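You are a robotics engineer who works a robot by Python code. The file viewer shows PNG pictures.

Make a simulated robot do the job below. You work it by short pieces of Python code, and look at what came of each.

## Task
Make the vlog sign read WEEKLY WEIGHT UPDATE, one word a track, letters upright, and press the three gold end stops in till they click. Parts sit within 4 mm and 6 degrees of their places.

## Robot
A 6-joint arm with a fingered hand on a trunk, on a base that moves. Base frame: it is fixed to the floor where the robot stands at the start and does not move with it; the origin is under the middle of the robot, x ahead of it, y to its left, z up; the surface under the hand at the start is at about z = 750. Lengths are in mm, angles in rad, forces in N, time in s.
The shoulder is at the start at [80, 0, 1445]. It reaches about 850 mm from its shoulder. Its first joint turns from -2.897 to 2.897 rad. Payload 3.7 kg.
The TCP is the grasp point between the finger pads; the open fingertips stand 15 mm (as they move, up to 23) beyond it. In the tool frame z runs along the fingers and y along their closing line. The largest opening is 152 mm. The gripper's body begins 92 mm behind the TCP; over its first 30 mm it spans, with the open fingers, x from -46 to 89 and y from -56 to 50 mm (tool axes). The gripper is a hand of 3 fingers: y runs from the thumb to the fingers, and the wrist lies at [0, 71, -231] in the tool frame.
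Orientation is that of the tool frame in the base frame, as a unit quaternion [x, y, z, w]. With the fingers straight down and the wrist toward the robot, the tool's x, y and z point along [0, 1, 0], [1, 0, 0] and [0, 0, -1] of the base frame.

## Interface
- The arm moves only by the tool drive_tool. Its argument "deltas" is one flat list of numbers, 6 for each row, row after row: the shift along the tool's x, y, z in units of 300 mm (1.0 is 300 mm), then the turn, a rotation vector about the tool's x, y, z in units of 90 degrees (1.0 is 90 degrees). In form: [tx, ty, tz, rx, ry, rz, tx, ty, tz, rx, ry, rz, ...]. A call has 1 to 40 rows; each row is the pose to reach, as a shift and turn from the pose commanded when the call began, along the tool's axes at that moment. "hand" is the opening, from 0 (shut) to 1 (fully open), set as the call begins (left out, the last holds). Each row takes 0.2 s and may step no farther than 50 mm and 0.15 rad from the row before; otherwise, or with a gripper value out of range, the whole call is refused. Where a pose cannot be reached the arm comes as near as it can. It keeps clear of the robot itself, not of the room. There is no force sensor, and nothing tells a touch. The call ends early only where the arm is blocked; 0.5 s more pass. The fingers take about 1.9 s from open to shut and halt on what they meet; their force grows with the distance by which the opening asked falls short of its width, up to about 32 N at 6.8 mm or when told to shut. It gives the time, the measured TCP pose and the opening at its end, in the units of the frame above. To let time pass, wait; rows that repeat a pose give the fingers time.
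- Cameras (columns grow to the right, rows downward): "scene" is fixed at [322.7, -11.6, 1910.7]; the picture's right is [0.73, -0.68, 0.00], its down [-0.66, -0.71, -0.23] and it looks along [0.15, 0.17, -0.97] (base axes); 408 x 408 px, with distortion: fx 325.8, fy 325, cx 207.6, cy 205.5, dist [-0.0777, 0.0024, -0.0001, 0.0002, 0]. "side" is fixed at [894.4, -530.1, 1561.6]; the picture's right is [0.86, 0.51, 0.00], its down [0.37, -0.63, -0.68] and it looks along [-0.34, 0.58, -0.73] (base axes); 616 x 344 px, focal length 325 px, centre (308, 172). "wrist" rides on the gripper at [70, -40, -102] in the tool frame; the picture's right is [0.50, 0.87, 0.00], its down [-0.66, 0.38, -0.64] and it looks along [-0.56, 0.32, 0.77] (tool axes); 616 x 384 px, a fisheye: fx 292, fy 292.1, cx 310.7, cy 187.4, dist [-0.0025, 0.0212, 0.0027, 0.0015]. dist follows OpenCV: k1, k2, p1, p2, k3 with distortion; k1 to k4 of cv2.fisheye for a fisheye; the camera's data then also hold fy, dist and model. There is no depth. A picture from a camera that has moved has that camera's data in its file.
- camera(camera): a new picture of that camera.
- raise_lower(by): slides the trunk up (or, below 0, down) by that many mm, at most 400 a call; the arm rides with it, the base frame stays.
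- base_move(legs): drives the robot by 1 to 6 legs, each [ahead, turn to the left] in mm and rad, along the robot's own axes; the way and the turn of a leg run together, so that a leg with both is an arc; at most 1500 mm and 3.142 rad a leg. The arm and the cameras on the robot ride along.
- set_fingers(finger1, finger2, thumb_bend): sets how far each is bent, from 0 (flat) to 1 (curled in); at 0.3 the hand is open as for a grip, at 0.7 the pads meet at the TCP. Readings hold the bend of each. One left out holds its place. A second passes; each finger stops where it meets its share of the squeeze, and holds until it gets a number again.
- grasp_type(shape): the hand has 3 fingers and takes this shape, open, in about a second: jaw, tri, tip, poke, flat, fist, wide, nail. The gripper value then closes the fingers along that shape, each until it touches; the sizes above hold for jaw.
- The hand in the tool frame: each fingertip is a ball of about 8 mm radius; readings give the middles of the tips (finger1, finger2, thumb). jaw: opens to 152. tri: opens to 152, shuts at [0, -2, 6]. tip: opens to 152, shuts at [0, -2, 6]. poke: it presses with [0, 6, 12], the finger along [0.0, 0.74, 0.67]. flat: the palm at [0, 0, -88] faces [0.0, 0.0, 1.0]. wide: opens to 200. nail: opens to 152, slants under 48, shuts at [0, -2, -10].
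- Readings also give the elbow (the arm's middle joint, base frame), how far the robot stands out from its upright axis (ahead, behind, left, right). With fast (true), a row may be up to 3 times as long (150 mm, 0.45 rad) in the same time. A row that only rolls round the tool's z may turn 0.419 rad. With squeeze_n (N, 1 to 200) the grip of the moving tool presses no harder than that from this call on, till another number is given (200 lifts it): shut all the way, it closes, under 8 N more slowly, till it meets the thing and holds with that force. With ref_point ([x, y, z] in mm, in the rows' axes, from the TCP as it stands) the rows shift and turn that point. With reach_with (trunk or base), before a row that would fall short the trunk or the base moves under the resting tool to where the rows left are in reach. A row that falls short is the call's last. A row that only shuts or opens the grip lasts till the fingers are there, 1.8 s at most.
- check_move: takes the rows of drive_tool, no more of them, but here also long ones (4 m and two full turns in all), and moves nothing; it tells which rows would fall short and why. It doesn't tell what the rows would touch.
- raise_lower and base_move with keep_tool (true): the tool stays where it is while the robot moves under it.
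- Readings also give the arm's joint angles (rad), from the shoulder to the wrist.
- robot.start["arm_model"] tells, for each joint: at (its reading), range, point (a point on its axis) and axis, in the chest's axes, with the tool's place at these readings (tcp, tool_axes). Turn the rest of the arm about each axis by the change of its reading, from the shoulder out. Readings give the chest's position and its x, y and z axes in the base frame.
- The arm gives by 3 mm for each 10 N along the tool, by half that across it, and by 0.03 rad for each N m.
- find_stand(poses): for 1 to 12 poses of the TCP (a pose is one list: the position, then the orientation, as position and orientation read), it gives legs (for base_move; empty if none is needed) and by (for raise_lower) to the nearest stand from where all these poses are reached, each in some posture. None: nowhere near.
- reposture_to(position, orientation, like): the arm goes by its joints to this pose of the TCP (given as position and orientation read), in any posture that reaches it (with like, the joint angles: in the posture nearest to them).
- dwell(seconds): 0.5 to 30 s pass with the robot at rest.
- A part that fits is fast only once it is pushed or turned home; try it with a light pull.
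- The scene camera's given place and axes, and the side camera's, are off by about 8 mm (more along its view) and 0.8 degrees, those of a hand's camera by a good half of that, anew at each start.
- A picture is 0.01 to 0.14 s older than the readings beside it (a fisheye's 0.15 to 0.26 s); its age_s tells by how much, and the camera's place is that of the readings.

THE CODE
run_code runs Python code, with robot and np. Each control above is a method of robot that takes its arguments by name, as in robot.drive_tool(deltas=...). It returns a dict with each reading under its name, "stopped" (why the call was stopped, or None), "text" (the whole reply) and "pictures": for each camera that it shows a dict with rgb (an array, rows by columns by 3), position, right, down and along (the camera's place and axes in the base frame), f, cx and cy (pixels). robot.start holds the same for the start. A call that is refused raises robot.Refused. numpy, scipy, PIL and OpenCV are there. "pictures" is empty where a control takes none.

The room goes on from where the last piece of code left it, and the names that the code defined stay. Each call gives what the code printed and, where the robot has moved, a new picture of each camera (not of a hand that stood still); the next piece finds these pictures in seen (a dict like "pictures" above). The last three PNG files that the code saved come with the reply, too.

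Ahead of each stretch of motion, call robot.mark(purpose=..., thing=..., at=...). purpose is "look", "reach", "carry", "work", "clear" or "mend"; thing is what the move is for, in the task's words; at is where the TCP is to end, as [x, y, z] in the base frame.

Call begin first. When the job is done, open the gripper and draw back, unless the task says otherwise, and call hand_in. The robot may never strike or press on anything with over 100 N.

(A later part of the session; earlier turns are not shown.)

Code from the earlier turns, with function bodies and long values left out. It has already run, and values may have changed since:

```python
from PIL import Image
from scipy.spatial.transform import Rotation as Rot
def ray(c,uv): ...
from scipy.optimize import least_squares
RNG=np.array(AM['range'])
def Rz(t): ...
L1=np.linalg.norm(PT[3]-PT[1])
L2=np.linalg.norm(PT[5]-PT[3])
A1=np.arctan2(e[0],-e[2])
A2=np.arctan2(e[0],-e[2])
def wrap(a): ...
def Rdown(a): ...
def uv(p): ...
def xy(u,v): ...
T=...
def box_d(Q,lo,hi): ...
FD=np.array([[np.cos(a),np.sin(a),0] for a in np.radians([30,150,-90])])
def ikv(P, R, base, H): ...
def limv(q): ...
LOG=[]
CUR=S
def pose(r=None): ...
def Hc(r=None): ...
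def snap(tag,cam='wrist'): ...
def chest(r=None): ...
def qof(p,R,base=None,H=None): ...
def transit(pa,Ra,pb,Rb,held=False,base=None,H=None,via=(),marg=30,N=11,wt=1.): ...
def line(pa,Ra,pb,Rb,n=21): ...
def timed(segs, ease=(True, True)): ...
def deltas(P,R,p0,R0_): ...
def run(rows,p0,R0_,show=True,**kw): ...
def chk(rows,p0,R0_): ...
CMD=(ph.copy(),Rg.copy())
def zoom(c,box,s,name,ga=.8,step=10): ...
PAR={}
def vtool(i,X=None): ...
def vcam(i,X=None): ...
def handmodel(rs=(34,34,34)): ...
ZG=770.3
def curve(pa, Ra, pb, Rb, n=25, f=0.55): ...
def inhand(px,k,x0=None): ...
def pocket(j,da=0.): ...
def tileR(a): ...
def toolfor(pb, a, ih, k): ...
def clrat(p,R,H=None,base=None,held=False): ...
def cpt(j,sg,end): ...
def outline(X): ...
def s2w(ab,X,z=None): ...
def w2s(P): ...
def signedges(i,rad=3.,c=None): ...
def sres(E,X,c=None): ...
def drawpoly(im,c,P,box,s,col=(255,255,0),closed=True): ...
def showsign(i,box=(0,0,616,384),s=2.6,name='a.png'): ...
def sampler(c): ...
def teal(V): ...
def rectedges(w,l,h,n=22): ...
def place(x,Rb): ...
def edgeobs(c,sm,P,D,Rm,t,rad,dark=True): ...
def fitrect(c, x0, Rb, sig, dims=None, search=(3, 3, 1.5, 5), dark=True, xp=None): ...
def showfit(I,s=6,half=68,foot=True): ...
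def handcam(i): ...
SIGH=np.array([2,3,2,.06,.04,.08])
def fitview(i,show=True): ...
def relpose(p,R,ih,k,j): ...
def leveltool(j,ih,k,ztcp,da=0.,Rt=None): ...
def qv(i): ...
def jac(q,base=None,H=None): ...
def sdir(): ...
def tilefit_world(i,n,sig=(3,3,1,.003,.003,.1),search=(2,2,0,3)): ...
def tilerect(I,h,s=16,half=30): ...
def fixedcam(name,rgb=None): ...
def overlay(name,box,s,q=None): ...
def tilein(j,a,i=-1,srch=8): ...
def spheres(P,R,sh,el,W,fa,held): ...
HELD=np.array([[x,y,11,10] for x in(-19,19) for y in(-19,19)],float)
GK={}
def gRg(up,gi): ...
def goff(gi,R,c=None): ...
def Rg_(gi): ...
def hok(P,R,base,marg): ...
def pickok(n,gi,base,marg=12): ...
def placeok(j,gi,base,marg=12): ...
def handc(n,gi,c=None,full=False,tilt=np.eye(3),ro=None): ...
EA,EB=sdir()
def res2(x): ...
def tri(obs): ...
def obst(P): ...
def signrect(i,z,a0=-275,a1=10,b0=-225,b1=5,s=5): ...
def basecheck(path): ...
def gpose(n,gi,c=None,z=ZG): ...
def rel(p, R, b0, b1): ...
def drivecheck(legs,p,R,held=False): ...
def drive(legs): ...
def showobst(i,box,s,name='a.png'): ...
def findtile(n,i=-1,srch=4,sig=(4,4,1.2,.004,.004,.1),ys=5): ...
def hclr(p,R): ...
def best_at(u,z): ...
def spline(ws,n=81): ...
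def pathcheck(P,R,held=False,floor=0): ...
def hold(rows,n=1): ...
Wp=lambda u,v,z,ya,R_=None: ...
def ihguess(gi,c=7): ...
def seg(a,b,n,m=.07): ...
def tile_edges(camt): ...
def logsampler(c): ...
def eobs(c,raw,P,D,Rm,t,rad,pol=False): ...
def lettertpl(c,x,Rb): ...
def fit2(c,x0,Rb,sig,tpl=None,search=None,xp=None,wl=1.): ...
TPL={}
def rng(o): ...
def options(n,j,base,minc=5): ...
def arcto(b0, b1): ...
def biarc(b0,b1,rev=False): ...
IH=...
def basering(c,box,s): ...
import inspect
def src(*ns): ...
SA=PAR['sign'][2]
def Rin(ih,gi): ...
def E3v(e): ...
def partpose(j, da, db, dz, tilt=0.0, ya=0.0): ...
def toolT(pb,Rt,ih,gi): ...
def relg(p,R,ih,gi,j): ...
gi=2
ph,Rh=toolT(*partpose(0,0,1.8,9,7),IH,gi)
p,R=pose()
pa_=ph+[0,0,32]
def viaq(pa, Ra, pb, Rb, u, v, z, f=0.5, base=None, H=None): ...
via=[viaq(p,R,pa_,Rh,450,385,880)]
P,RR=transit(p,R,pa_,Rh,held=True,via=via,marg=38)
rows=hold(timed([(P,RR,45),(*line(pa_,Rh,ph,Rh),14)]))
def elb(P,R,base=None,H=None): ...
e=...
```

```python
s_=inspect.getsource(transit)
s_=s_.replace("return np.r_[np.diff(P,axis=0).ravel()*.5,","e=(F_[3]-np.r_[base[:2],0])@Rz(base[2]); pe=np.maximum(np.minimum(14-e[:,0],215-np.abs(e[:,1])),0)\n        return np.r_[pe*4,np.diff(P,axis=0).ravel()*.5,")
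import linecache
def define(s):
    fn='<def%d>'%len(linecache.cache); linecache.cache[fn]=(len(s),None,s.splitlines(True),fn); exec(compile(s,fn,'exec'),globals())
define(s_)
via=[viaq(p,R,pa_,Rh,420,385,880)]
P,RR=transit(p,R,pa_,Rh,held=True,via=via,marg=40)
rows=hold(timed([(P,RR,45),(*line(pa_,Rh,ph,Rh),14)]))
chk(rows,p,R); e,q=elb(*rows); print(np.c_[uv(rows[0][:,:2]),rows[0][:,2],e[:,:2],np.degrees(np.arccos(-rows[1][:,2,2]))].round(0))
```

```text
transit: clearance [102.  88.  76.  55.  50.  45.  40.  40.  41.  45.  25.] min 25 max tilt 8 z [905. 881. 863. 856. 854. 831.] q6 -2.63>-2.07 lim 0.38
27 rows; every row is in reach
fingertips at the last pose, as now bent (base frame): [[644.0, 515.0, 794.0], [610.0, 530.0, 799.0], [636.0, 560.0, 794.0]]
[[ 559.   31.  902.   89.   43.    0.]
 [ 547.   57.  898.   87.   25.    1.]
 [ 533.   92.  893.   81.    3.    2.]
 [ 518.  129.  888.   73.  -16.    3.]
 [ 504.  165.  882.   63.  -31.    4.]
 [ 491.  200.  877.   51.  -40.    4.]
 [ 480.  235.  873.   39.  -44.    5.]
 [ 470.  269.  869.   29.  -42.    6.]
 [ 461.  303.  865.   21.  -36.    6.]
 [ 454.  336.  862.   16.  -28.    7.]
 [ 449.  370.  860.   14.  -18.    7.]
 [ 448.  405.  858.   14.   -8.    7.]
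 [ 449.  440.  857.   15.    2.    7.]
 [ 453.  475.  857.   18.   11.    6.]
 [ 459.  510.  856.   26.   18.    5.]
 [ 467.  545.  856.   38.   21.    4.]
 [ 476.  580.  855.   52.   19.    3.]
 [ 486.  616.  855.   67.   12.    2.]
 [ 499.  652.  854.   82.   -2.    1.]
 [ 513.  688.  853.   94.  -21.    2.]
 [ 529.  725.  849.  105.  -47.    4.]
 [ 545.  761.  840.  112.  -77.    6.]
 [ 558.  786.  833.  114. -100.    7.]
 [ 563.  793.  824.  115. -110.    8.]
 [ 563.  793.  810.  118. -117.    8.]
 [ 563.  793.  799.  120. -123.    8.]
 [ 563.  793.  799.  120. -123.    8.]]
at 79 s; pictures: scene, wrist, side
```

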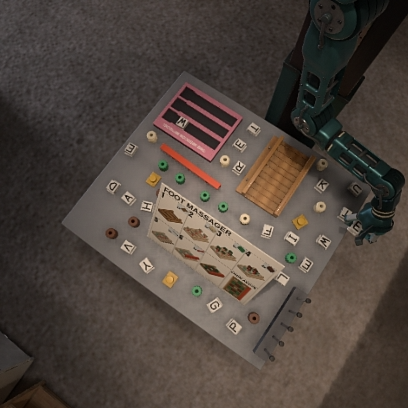

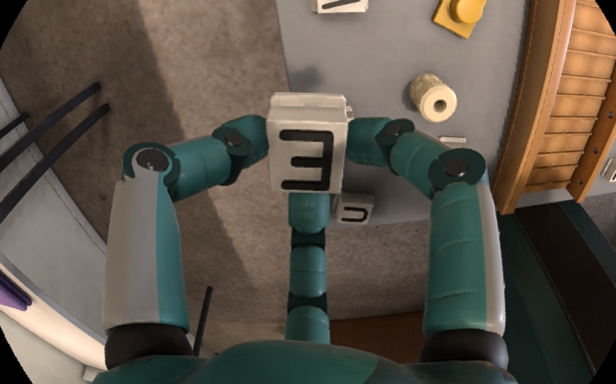

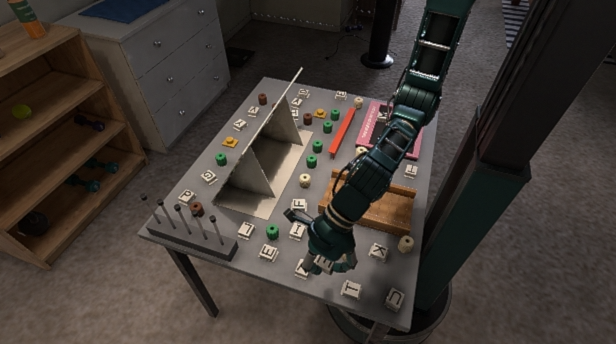

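```python
HIST=[]
def anchor():
    global CMD,HIST
    p,R=pose(); CMD=(p,R); HIST=[[p.copy(),R.copy(),p.copy(),R.copy(),1.]]
def refit():
    global CMD
    pc=CMD[0].copy()
    def f(x):
        D=Rot.from_rotvec(x[3:]).as_matrix()
        return np.concatenate([np.r_[(pc+x[:3]+D@(h[0]-pc)-h[2])/.9,Rot.from_matrix(D@h[1]@h[3].T).as_rotvec()/.004]*h[4] for h in HIST])
    x=least_squares(f,np.zeros(6),x_scale=[1,1,1,.004,.004,.004],loss='soft_l1').x; D=Rot.from_rotvec(x[3:]).as_matrix()
    for h in HIST: h[0]=pc+x[:3]+D@(h[0]-pc); h[1]=D@h[1]
    CMD=(pc+x[:3],D@CMD[1]); return x
def go(rows,free=True,**kw):
    global CMD
    r=run(rows,*CMD,**kw)
    if r['stopped']: anchor(); return r
    CMD=(rows[0][-1].copy(),rows[1][-1].copy()); p,R=pose()
    e=p-CMD[0]
    if free: HIST.append([CMD[0].copy(),CMD[1].copy(),p,R,1.]); refit()
    print('  off the aim',e.round(1),'now off command',(p-CMD[0]).round(1),np.degrees(Rot.from_matrix(R@CMD[1].T).as_rotvec()).round(2)); return r
anchor()
ph,Rh=toolT(*partpose(0,0,1.8,13,7),IH,gi)
rows=hold(timed([(P,RR,45),(*line(pa_,Rh,ph,Rh),14)]))
robot.mark(purpose='carry',thing='letter E',at=[float(x) for x in pocket(0)+[0,0,15]])
r=go(rows); c=snap('E2hov'); i=len(LOG)-1
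pv,Rv=fitview(i)
x,I=fit2(handcam(i),IH,Rg_(gi),SIGH,TPL['E2'],search=(2,2,1,2)); print(x[:3],np.degrees(x[3:]),I['cnt'],I['rms'])
relg(pv,Rv,x,gi,0); showsign(i); Image.fromarray(showfit(I)).save('b.png')
```

```text
t 84.5 stop None p [627.3 534.  806.1] yaw 252.22 tilt 8.02 grip 35.9 H 1475.2 q [ 1.262  0.267  0.     0.981 -0.539 -0.778 -1.993]
  off the aim [1.  0.7 3. ] now off command [0.1 0.1 0.2] [-0.02  0.06  0.07]
view 23 311 pts rms 0.21 corr [ 0.376  0.396 -0.676  0.003 -0.001 -0.001] sd [0.113 0.083 0.22 ]
[ 7.074 -5.669 16.458] [0.332 2.047 0.732] (63, 137) (0.25, 0.19)
part vs pocket: along 0.91 across -0.33 above rim 15.56 | rot about along 6.1 across 0.0 yaw 0.2 | TCP above rim 33.1
at 85 s; pictures: scene, wrist, side, a.png, b.png
```

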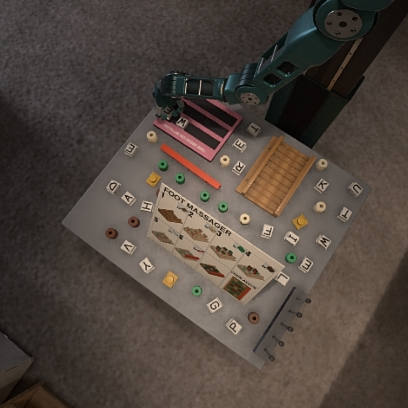

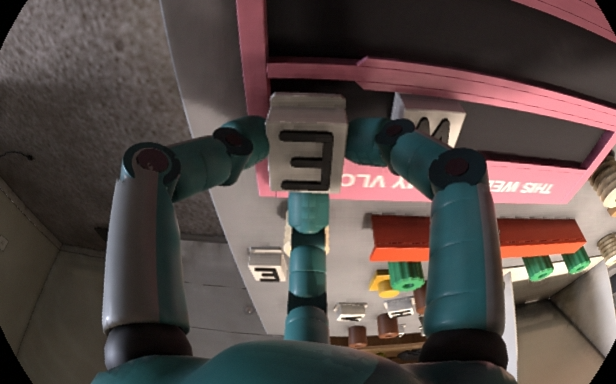

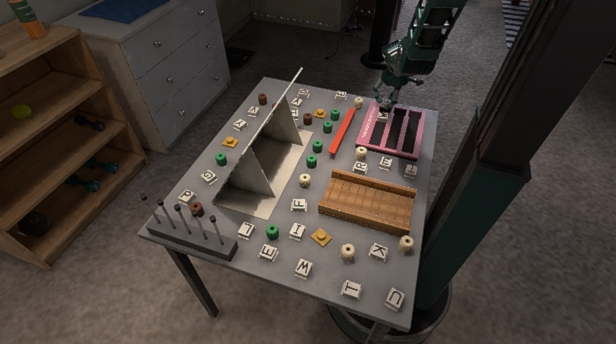

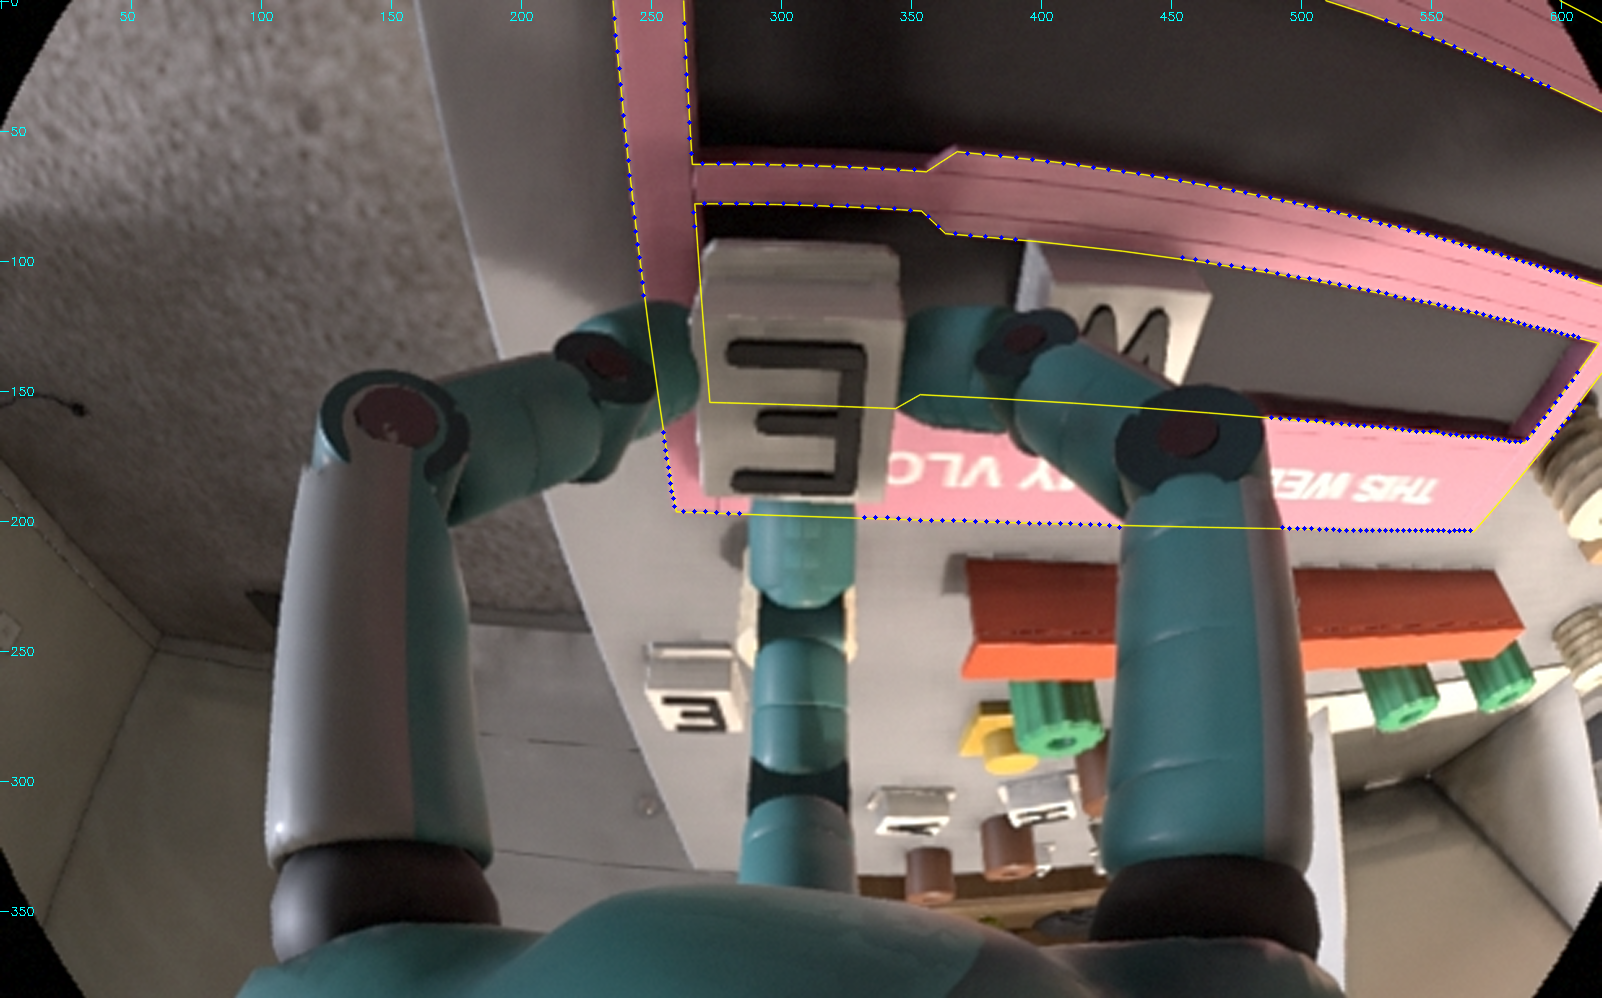

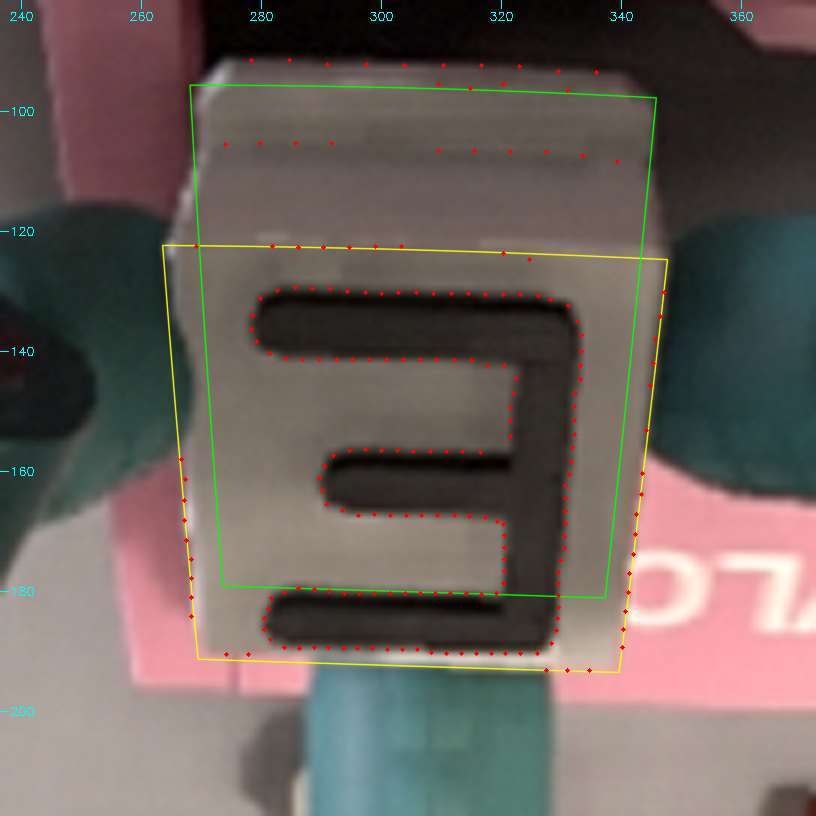

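```python
def setvis(pv,Rv):
    global VIS
    VIS=(CMD[1]@Rv.T,pv.copy(),CMD[0].copy())
def vis(p,R):
    D,pv,pc=VIS; return pc+D@(p-pv),D@R
def seq(ws,vs,ease=(True,True)):
    segs=[(*line(*a,*b,9),v) for a,b,v in zip(ws[:-1],ws[1:],vs)]
    return timed(segs,ease)
def cat(*rs): return np.vstack([r[0] for r in rs]),np.concatenate([r[1] for r in rs])
def one(w,n=1): return np.array([w[0]]*n),np.array([w[1]]*n)
def insertrows(j,ih,gi,sg=1,dep=2.4,da=0.,over=2.):
    W=lambda db,dz,t:vis(*toolT(*partpose(j,da,db*sg,dz,t*sg),ih,gi))
    a0=W(1.6,4,7); a=W(1.6,-.3,7); b=W(-over,-.5,6.5); c1=W(-over+.3,-dep*.55-.2,3.5); c=W(-1.,-dep,0)
    return cat(seq([CMD,a0],[7]),one(W(1.6,1.5,7)),one(a),one(W(-.2,-.4,7)),one(b),one(c1),one(W(-over+.6,-dep*.85,1.2)),one(c,2))
IH=(IH+x*2)/3; setvis(pv,Rv)
rows=insertrows(0,IH,gi); print(len(rows[0]))
r=go(rows,free=False); c=snap('E2in'); i=len(LOG)-1
pv,Rv=fitview(i)
x,I=fit2(handcam(i),IH,Rg_(gi),SIGH,TPL['E2'],search=(2,2,1,2)); print(x[:3],np.degrees(x[3:]),I['cnt'],I['rms'])
relg(pv,Rv,x,gi,0); print(CUR['fingertips']); zoom(LOG[i],(200,20,460,220),5,'a.png',.6,20)
```

```text
10
t 87.0 stop None p [627.  533.2 787. ] yaw 251.81 tilt 1.61 grip 36.6 H 1474.8 q [ 1.192  0.356  0.     0.75  -0.771 -0.761 -1.772]
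  off the aim [ 0.7  0.4 -0.3] now off command [ 0.7  0.4 -0.3] [ 0.27  0.   -0.05]
view 24 300 pts rms 0.22 corr [ 0.422  0.718  0.621  0.003 -0.003 -0.001] sd [0.089 0.064 0.168]
[ 6.564 -5.009 16.434] [-0.513  0.551  0.796] (64, 137) (0.23, 0.22)
part vs pocket: along 0.26 across -1.43 above rim -1.87 | rot about along 1.1 across -0.0 yaw -0.0 | TCP above rim 14.7
[[22.3, 11.8, 4.3], [-15.3, 8.8, 5.7], [-0.1, -26.2, 5.7]]
at 87 s; pictures: scene, wrist, side, a.png
```

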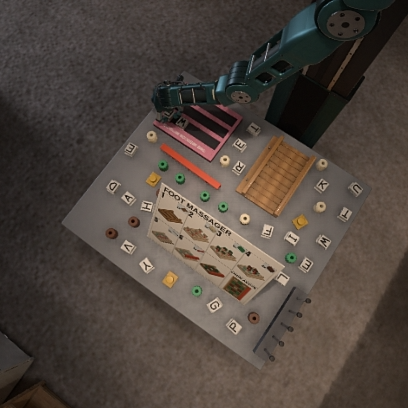

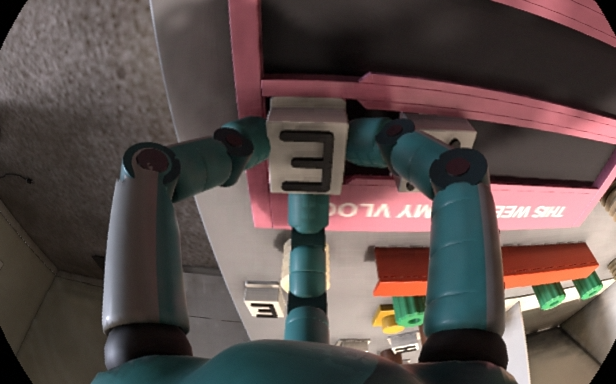

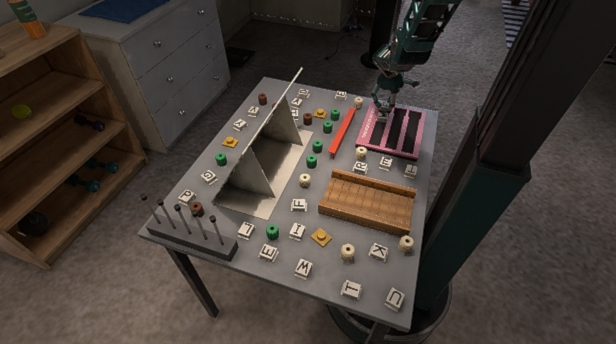

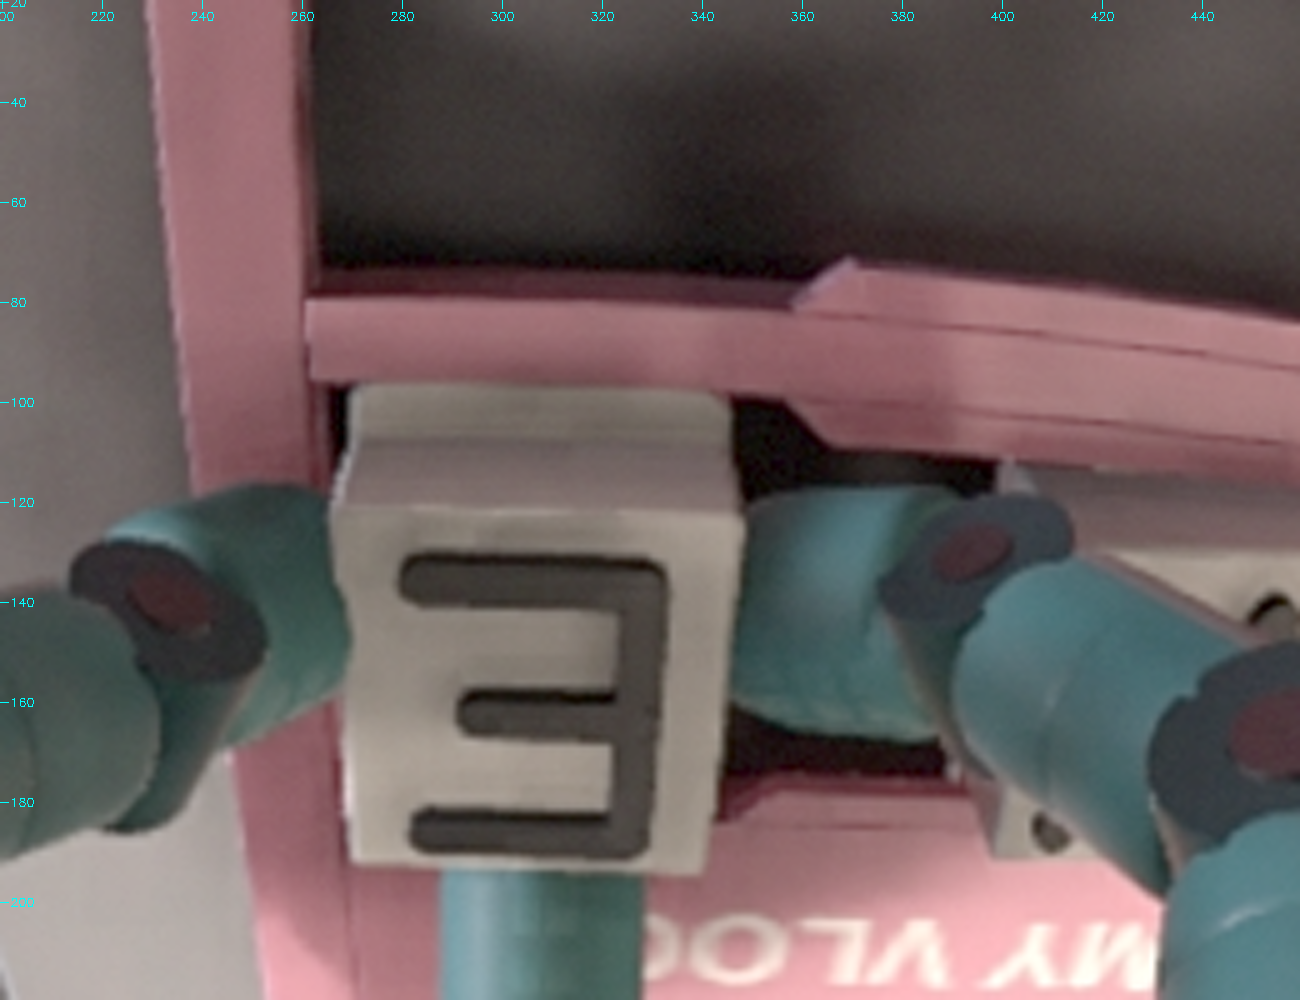

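```python
robot.mark(purpose='work',thing='letter E',at=[float(x) for x in CMD[0]-E3v(EA)*62])
r=go(one(CMD,2),free=False,hand=47/152,squeeze_n=200); print(r['fingertips']); c=snap('E2rel'); i=len(LOG)-1
pv,Rv=fitview(i)
def tilew(j,a,n,i=-1,srch=(3,3,1.5,4),dz=-7.5):
    x,I=fit2(vcam(i),np.r_[pocket(j,a)+[0,0,dz],0,0,0],tileR(PAR['sign'][2]),np.array([4,2,2,.05,.05,.05]),TPL.get(n),search=srch)
    S=tileR(PAR['sign'][2]); print(n,'in track: along %.1f across %.1f z %.1f rot'%tuple(S.T@(x[:3]-pocket(j))),(S.T@np.degrees(x[3:])).round(1),I['cnt'],I['rms']); return x,I
x,I=tilew(0,0,'E2'); Image.fromarray(showfit(I)).save('b.png')
```

```text
t 88.8 stop None p [628.2 533.1 787.1] yaw 251.82 tilt 1.72 grip 45.9 H 1474.8 q [ 1.192  0.356  0.     0.75  -0.766 -0.761 -1.778]
  off the aim [ 1.9  0.3 -0.2] now off command [ 1.9  0.3 -0.2] [ 0.06  0.15 -0.05]
[[25.1, 13.3, 4.8], [-21.3, 12.4, 4.9], [0.7, -30.7, 4.6]]
view 25 307 pts rms 0.24 corr [ 0.224  0.297 -0.853  0.003 -0.003 -0.   ] sd [0.09  0.065 0.172]
E2 in track: along -1.6 across -0.9 z -6.6 rot [-1.4  0.4  0.4] (79, 137) (0.29, 0.14)
at 89 s; pictures: scene, wrist, side, b.png
```

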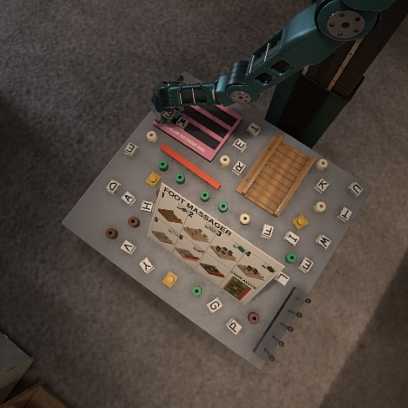

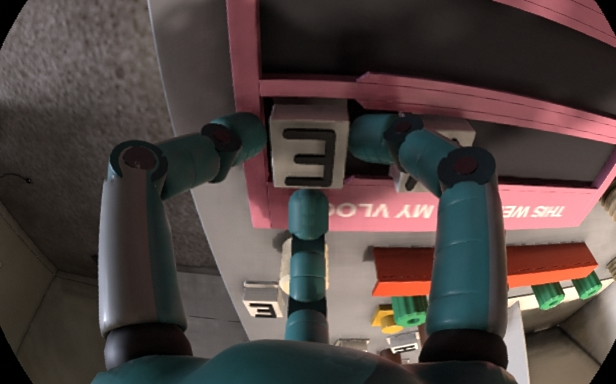

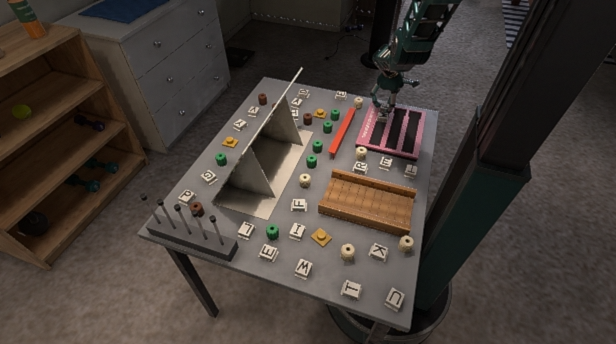

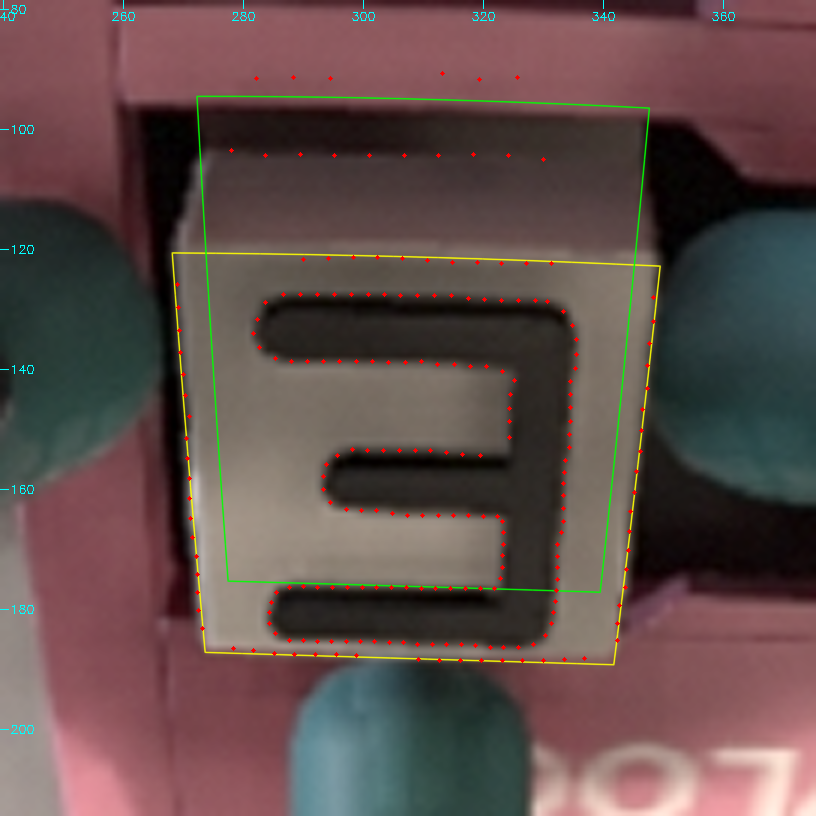

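```python
setvis(pv,Rv)
b=chest()
options('E4',0,b,3)
for g_ in (2,3,7):
    pg,Rg=gpose('E4',g_,z=771); print(g_,handc('E4',g_,full=True))
    for dz in (0,35): 
        e,q=elb((pg+[0,0,dz])[None],Rg[None]); print('   ',e.round(0),q.round(2),'lim %.2f'%limv(q)[0])
print(ZG)
```

```text
E4 -> 0
     g3 k0 c31 pick 1440-1474 -0.8 place 1200-1474 -2.6
     g7 k0 c31 pick 1300-1474 2.4 place 1340-1400 1.2
2 
    [[  61.   30. 1133.]] [[ 1.01 -0.21  0.    1.39 -0.28 -1.82 -0.41]] lim 0.18
    [[  53.   44. 1136.]] [[ 1.01 -0.25  0.    1.57 -0.29 -1.96 -0.45]] lim 0.05
3 
    [[  38.   48. 1138.]] [[ 0.85 -0.29  0.    1.45 -0.48 -1.68 -0.72]] lim 0.33
    [[  28.   60. 1141.]] [[ 0.85 -0.34  0.    1.63 -0.49 -1.8  -0.78]] lim 0.21
7 
    [[  66.  150. 1166.]] [[ 1.48 -0.56  0.    1.59  0.59 -0.43  2.31]] lim 0.60
    [[  64.  168. 1176.]] [[ 1.48 -0.62  0.    1.76  0.47 -0.53  2.44]] lim 0.54
770.3
at 89 s; pictures: none, as the robot has not moved
```

```python
def sliderows(j,gi,dist,lift=30,zr=15.8,turn=0.,v=13):
    p0,R0=CMD; pv=VIS[1]+VIS[0].T@(p0-VIS[2]); up=pocket(j)[2]+zr-pv[2]
    Rl=VIS[0]@gRg(np.degrees(PAR['sign'][2]),gi)
    Rl=Rz(wrap(np.arctan2(R0[1,1],R0[0,1])-np.arctan2(Rl[1,1],Rl[0,1])))@Rl
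    ea=VIS[0]@E3v(EA); a=(p0-ea*4+[0,0,up],Rl); b_=(p0-ea*dist+[0,0,up],Rz(np.radians(turn))@Rl)
    r1=hold(seq([CMD,a,b_],[5,v])); c_=(b_[0]+ea*1.5+[0,0,lift],b_[1])
    return r1,b_,c_
r1,b_,c_=sliderows(0,2,63)
HS,HN=handmodel((33,33,33))
n='E4'; gn=3; pg,Rg=gpose(n,gn,z=771); hv=(pg+[0,0,30],Rg); ap=(pg+[0,0,52],Rg)
P,RR=transit(*c_,*ap,marg=30)
r2=hold(timed([(*line(*b_,*c_),22),(P,RR,45),(*line(*ap,*hv),16)]))
chk(cat(r1,r2),*CMD); e,q=elb(*r2); print(np.c_[uv(r2[0][:,:2]),r2[0][:,2],e[:,:2],np.degrees(np.arccos(-r2[1][:,2,2]))].round(0))
```

```text
transit: clearance [22. 39. 43. 44. 43. 42. 41. 40. 39. 35. 26.] min 22 max tilt 0 z [819. 840. 840. 838. 835. 823.] q6 -1.92>-0.81 lim 0.15
21 rows; every row is in reach
fingertips at the last pose, as now bent (base frame): [[740.0, 236.0, 796.0], [736.0, 282.0, 796.0], [781.0, 266.0, 796.0]]
[[563. 730. 803. 114. -67.   0.]
 [564. 728. 822. 110. -59.   0.]
 [569. 710. 836. 103. -43.   0.]
 [577. 685. 840.  95. -26.   0.]
 [584. 658. 840.  86. -10.   0.]
 [593. 632. 839.  76.   5.   0.]
 [601. 605. 838.  66.  20.   0.]
 [609. 578. 837.  55.  33.   0.]
 [618. 550. 835.  44.  46.   0.]
 [626. 524. 831.  32.  57.   0.]
 [632. 507. 824.  25.  63.   0.]
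 [633. 503. 812.  26.  62.   0.]
 [633. 503. 801.  29.  58.   0.]
 [633. 503. 801.  29.  58.   0.]]
at 89 s; pictures: scene, wrist, side
```

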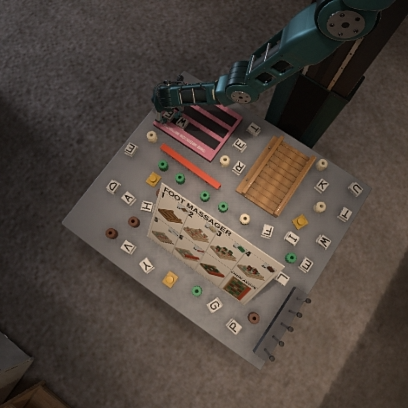

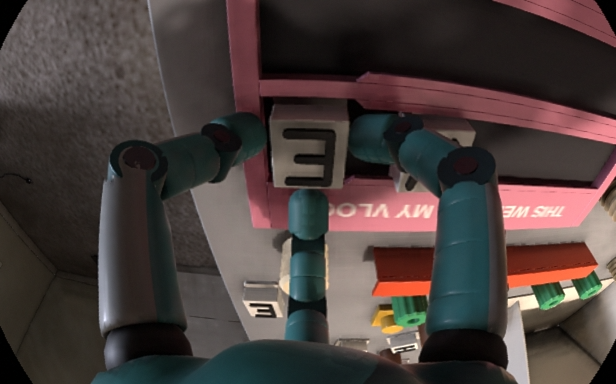

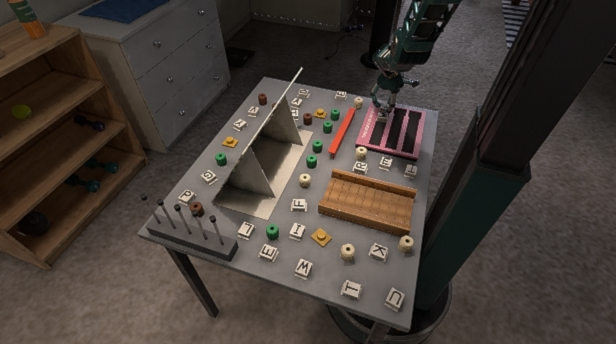

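```python
r=go(r1,free=False); print(r['fingertips']); c=snap('E2slid'); i=len(LOG)-1
pv,Rv=fitview(i); x,I=tilew(0,-60,'E2',srch=(4,6,1.5,4)); showsign(i,s=2)
```

```text
t 90.6 stop None p [638.2 469.8 787.1] yaw 251.81 tilt 0.47 grip 45.9 H 1474.4 q [ 1.107  0.14   0.     1.082 -0.716 -0.922 -1.82 ]
  off the aim [-0.1 -1.2 -1.9] now off command [-0.1 -1.2 -1.9] [-0.2   0.13 -0.05]
[[25.8, 14.7, 5.1], [-26.4, 15.2, 5.8], [-0.6, -31.1, 6.2]]
view 26 368 pts rms 0.29 corr [ 0.48   0.9   -0.695  0.004 -0.002 -0.001] sd [0.073 0.154 0.098]
E2 in track: along -63.9 across 0.1 z -7.5 rot [-1.1  0.1 -3.5] (74, 137) (0.31, 0.19)
at 91 s; pictures: scene, wrist, side, a.png
```

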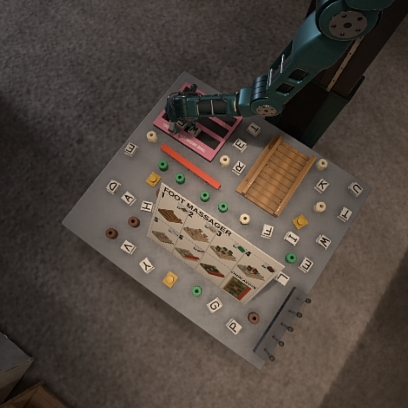

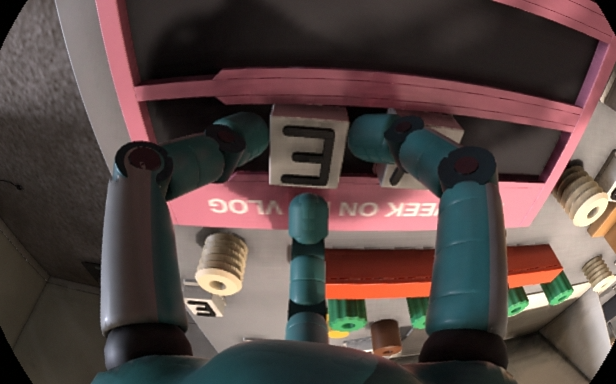

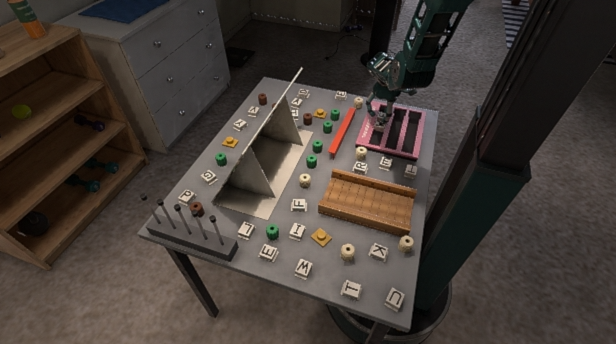

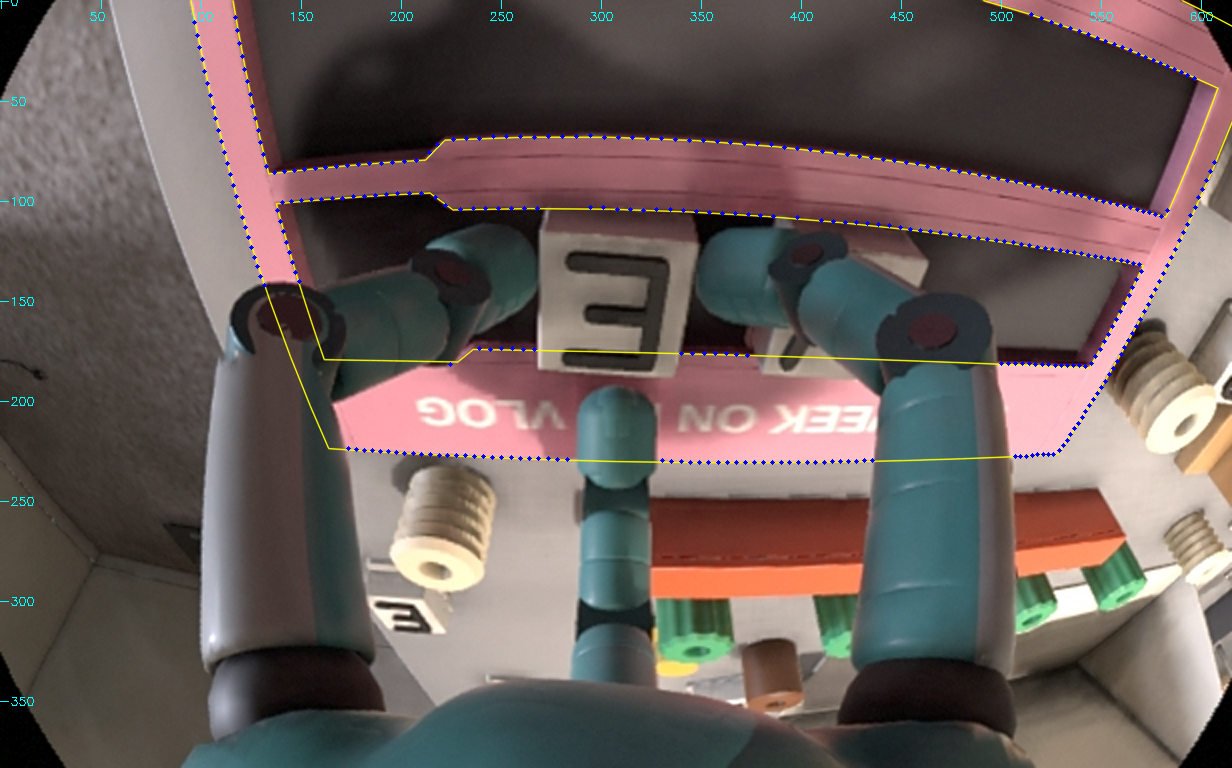

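```python
robot.mark(purpose='reach',thing='letter E',at=[float(x) for x in pg])
r=go(r2,hand=55/152); c=snap('E4hov'); i=len(LOG)-1
try: pv,Rv=fitview(i)
except Exception as e: print(e)
x,a,I=findtile('E4'); Image.fromarray(showfit(I)).save('b.png'); showobst(i,(0,0,616,384),2)
```

```text
t 93.8 stop None p [751.6 262.4 801.4] yaw 187.13 tilt 0.11 grip 54.4 H 1475.9 q [ 0.853 -0.332  0.     1.611 -0.485 -1.78  -0.777]
  off the aim [1.9 0.  0.4] now off command [1.4 0.  0.3] [-0.08  0.07  0.13]
view 27 349 pts rms 0.29 corr [-1.559  1.559 -1.407  0.002  0.001 -0.001] sd [0.156 0.204 0.285]
E4 at [742.668 263.815 749.264] up 97.6 moved [-0.132  2.315] [22 22  9 21] rms 0.31
at 94 s; pictures: scene, wrist, side, b.png, a.png
```

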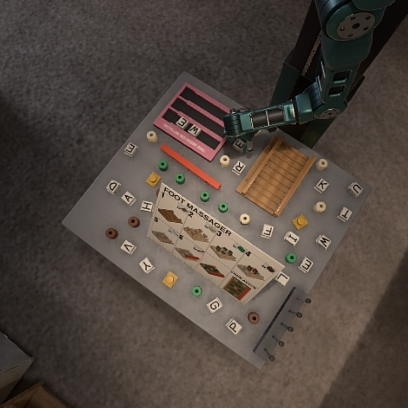

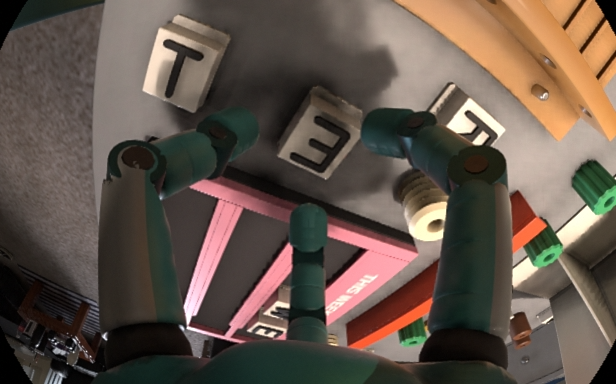

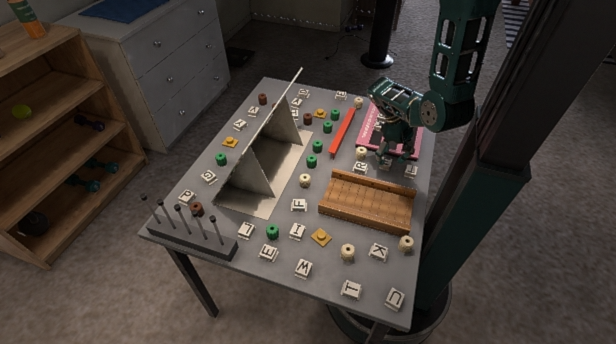

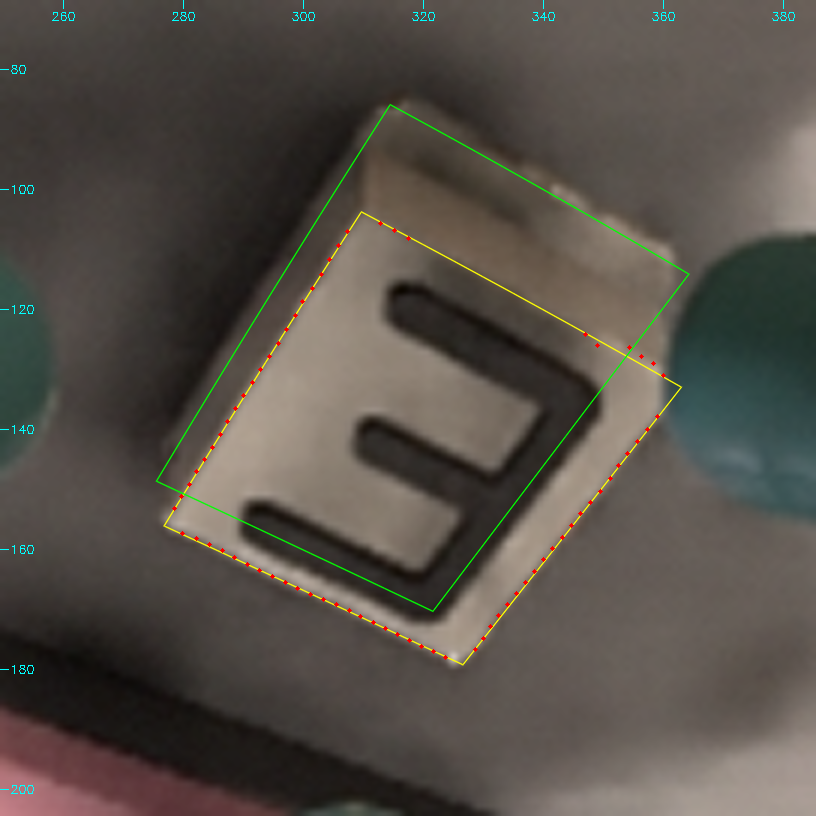

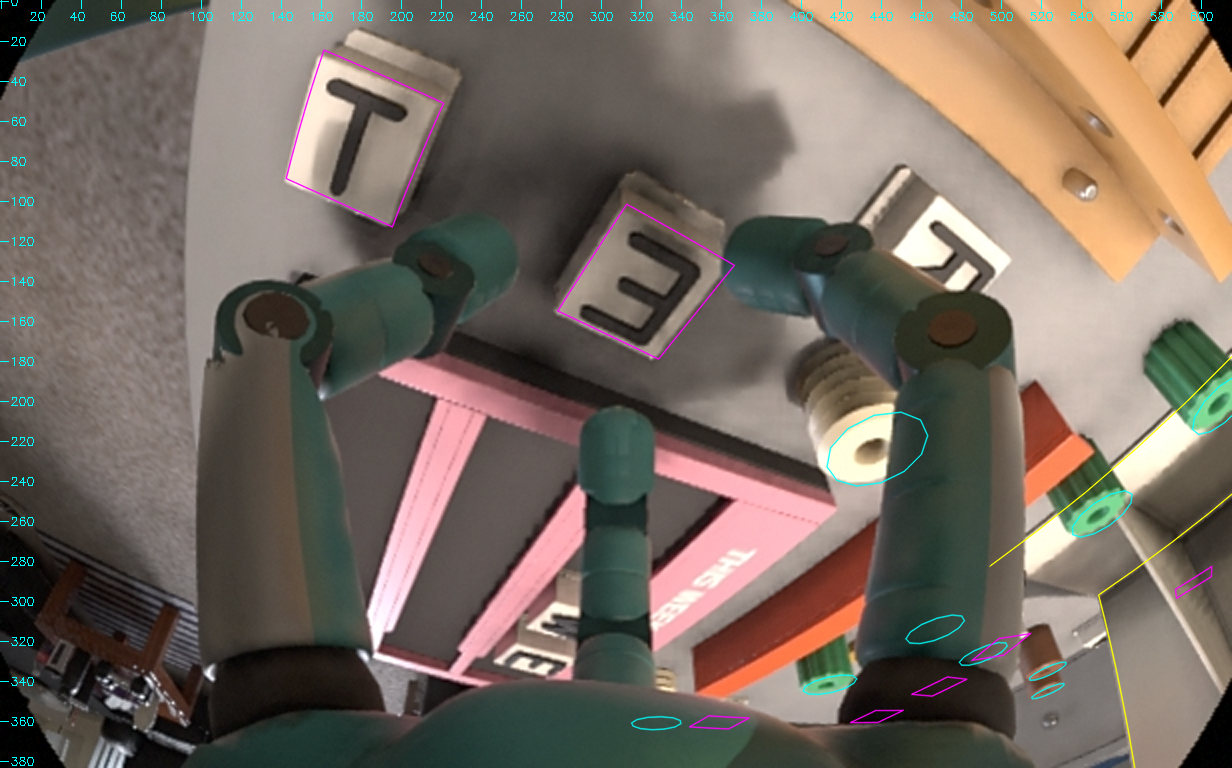

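```python
T['R']=np.array([680.,196,0]); 
def near(p,R,skip,rs=(35.5,)*3):
    Hs,Hn=handmodel(rs); B=Hs[:,:3]@R.T+p; D=obst(B)
    s=w2s(B); D['sign']=box_d(np.c_[s,B[:,2]],(-PAR['sdim'][0],-PAR['sdim'][1],750),(0,0,772))
    for n,t in T.items():
        if n==skip or n in DONE: continue
        Q=(B-[t[0],t[1],751])@tileR(np.radians(t[2])); D[n]=box_d(Q,(-19.5,-24,0),(19.5,24,19))
    return ' '.join('%s:%.0f(%s)'%(k,(v-Hs[:,3]).min(),Hn[(v-Hs[:,3]).argmin()]) for k,v in D.items() if (v-Hs[:,3]).min()<20)
DONE={'W1','E2','R'}
def seetile(n,i=-1,srch=4):
    # the tile's place in the frame of the commands
    if i<0: i+=len(LOG)
    PAR.pop('v%d'%i,None); x,a,I=findtile(n,i,srch)
    x2,I2=fit2(vcam(i),np.r_[x[:3],0,0,0],tileR(np.radians(a)),np.array([4,4,1.2,.004,.004,.05]),xp=np.r_[x[:2],PAR['zt'][0],0,0,0])
    a+=np.degrees(x2[5]); print('   all edges',x2[:3],'up %.1f'%a,I2['cnt'],I2['rms'])
    pv,Rv=vtool(i); setvis(pv,Rv); T[n]=np.r_[x2[:2],a]; return x2,I2
x,I=seetile('E4'); Image.fromarray(showfit(I)).save('b.png')
pg,Rg=gpose('E4',3,z=770.8); print(pg,CMD[0],near(pg,Rg,'E4'))
```

```text
E4 at [744.199 262.241 750.553] up 97.6 moved [1.399 0.741] [22 22  9 21] rms 0.31
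   all edges [744.594 261.912 751.067] up 97.4 (109, 0) (0.23, 0)
[751.536 262.816 770.8  ] [750.169 262.368 801.125] sign:6(f1_-5) T1:8(f2_-5)
at 94 s; pictures: b.png
```

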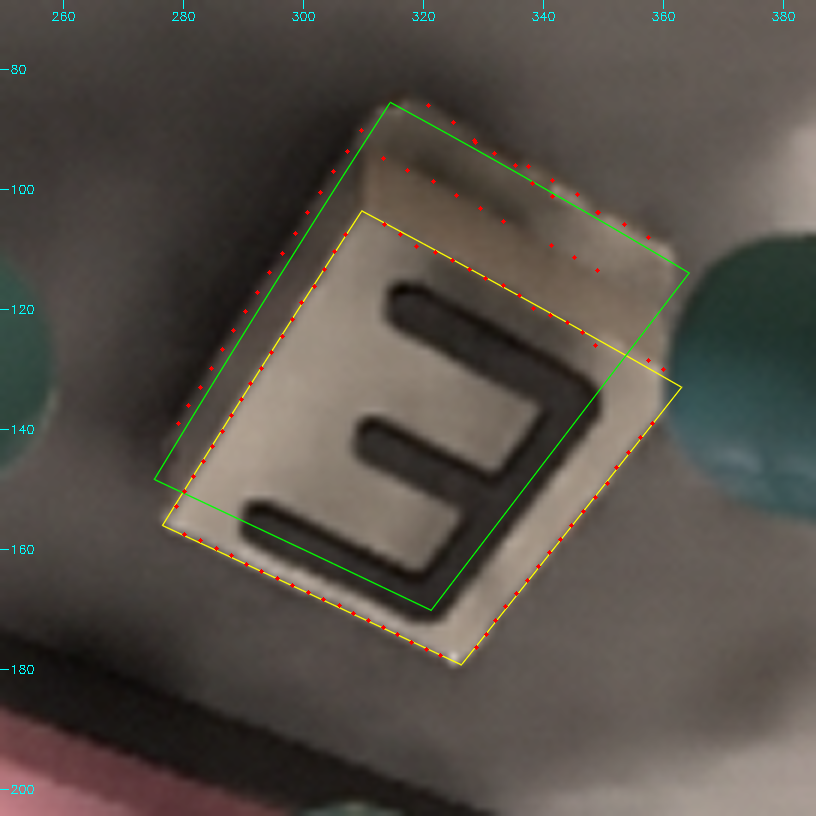

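```python
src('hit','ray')
sc_=fixedcam('scene')
def schit(px,py,z=769.7): 
    d=ray(sc_,np.array([[px,py]],float))[0]; return sc_['position']+d*(z-sc_['position'][2])/d[2]
for n,q in [('R',(597,418)),('F',(668,578)),('V',(320,617))]:
    w=schit(q[0]/2.5-.5,q[1]/2.5-.5); print(n,w); T[n]=np.r_[w[:2],0]
DONE={'W1','E2'}
print(near(pg,Rg,'E4'))
def downto(n,gi,c=None,z=770.8,v=12):
    pg,Rg=gpose(n,gi,c,z); t=vis(pg,Rg)
    r=go(hold(timed([(*curve(*CMD,*t),v)]))); cc=snap(n+'down'); i=len(LOG)-1
    pv,Rv=vtool(i); tt=T[n]; x0=np.r_[Rv.T@(np.r_[tt[:2],PAR['zt'][0]]-pv),Rot.from_matrix(Rv.T@tileR(np.radians(tt[2]))@Rg_(gi).T).as_rotvec()]
    x,I=fit2(handcam(i),x0,Rg_(gi),np.array([2,2,1,.008,.008,.03])); TPL[n]=lettertpl(handcam(i),x,Rg_(gi))
    print('in hand frame',x[:3],np.degrees(x[3:]).round(1),'expected',x0[:3],'ideal',ihguess(gi)[:3],I['cnt'],I['rms'],len(TPL[n][0])); return x,I
x,I=downto('E4',3); Image.fromarray(showfit(I)).save('b.png'); print(CUR['fingertips'])
```

```text
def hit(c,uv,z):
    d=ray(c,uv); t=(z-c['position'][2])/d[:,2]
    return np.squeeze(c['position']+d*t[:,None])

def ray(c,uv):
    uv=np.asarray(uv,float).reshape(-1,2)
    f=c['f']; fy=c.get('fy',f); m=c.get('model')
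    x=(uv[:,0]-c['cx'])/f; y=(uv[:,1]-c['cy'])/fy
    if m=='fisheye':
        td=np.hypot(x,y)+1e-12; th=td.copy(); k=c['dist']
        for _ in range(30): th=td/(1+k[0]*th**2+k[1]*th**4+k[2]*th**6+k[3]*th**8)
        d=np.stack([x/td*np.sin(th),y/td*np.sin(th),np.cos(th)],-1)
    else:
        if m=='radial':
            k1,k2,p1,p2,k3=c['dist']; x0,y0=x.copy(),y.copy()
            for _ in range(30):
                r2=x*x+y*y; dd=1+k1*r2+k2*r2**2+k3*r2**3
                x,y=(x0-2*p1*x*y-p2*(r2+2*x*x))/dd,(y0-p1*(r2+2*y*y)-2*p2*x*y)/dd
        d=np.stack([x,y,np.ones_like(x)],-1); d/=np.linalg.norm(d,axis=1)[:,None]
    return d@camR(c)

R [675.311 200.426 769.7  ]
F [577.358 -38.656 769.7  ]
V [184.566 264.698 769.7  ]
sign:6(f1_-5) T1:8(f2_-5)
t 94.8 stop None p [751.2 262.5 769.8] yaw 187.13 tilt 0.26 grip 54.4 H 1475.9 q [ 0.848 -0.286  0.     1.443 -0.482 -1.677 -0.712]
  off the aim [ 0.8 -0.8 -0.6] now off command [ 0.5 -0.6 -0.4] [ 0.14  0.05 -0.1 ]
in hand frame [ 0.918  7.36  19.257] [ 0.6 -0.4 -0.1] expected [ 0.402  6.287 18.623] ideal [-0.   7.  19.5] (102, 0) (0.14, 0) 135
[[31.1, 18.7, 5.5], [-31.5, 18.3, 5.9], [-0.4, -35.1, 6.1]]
at 95 s; pictures: scene, wrist, side, b.png
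```

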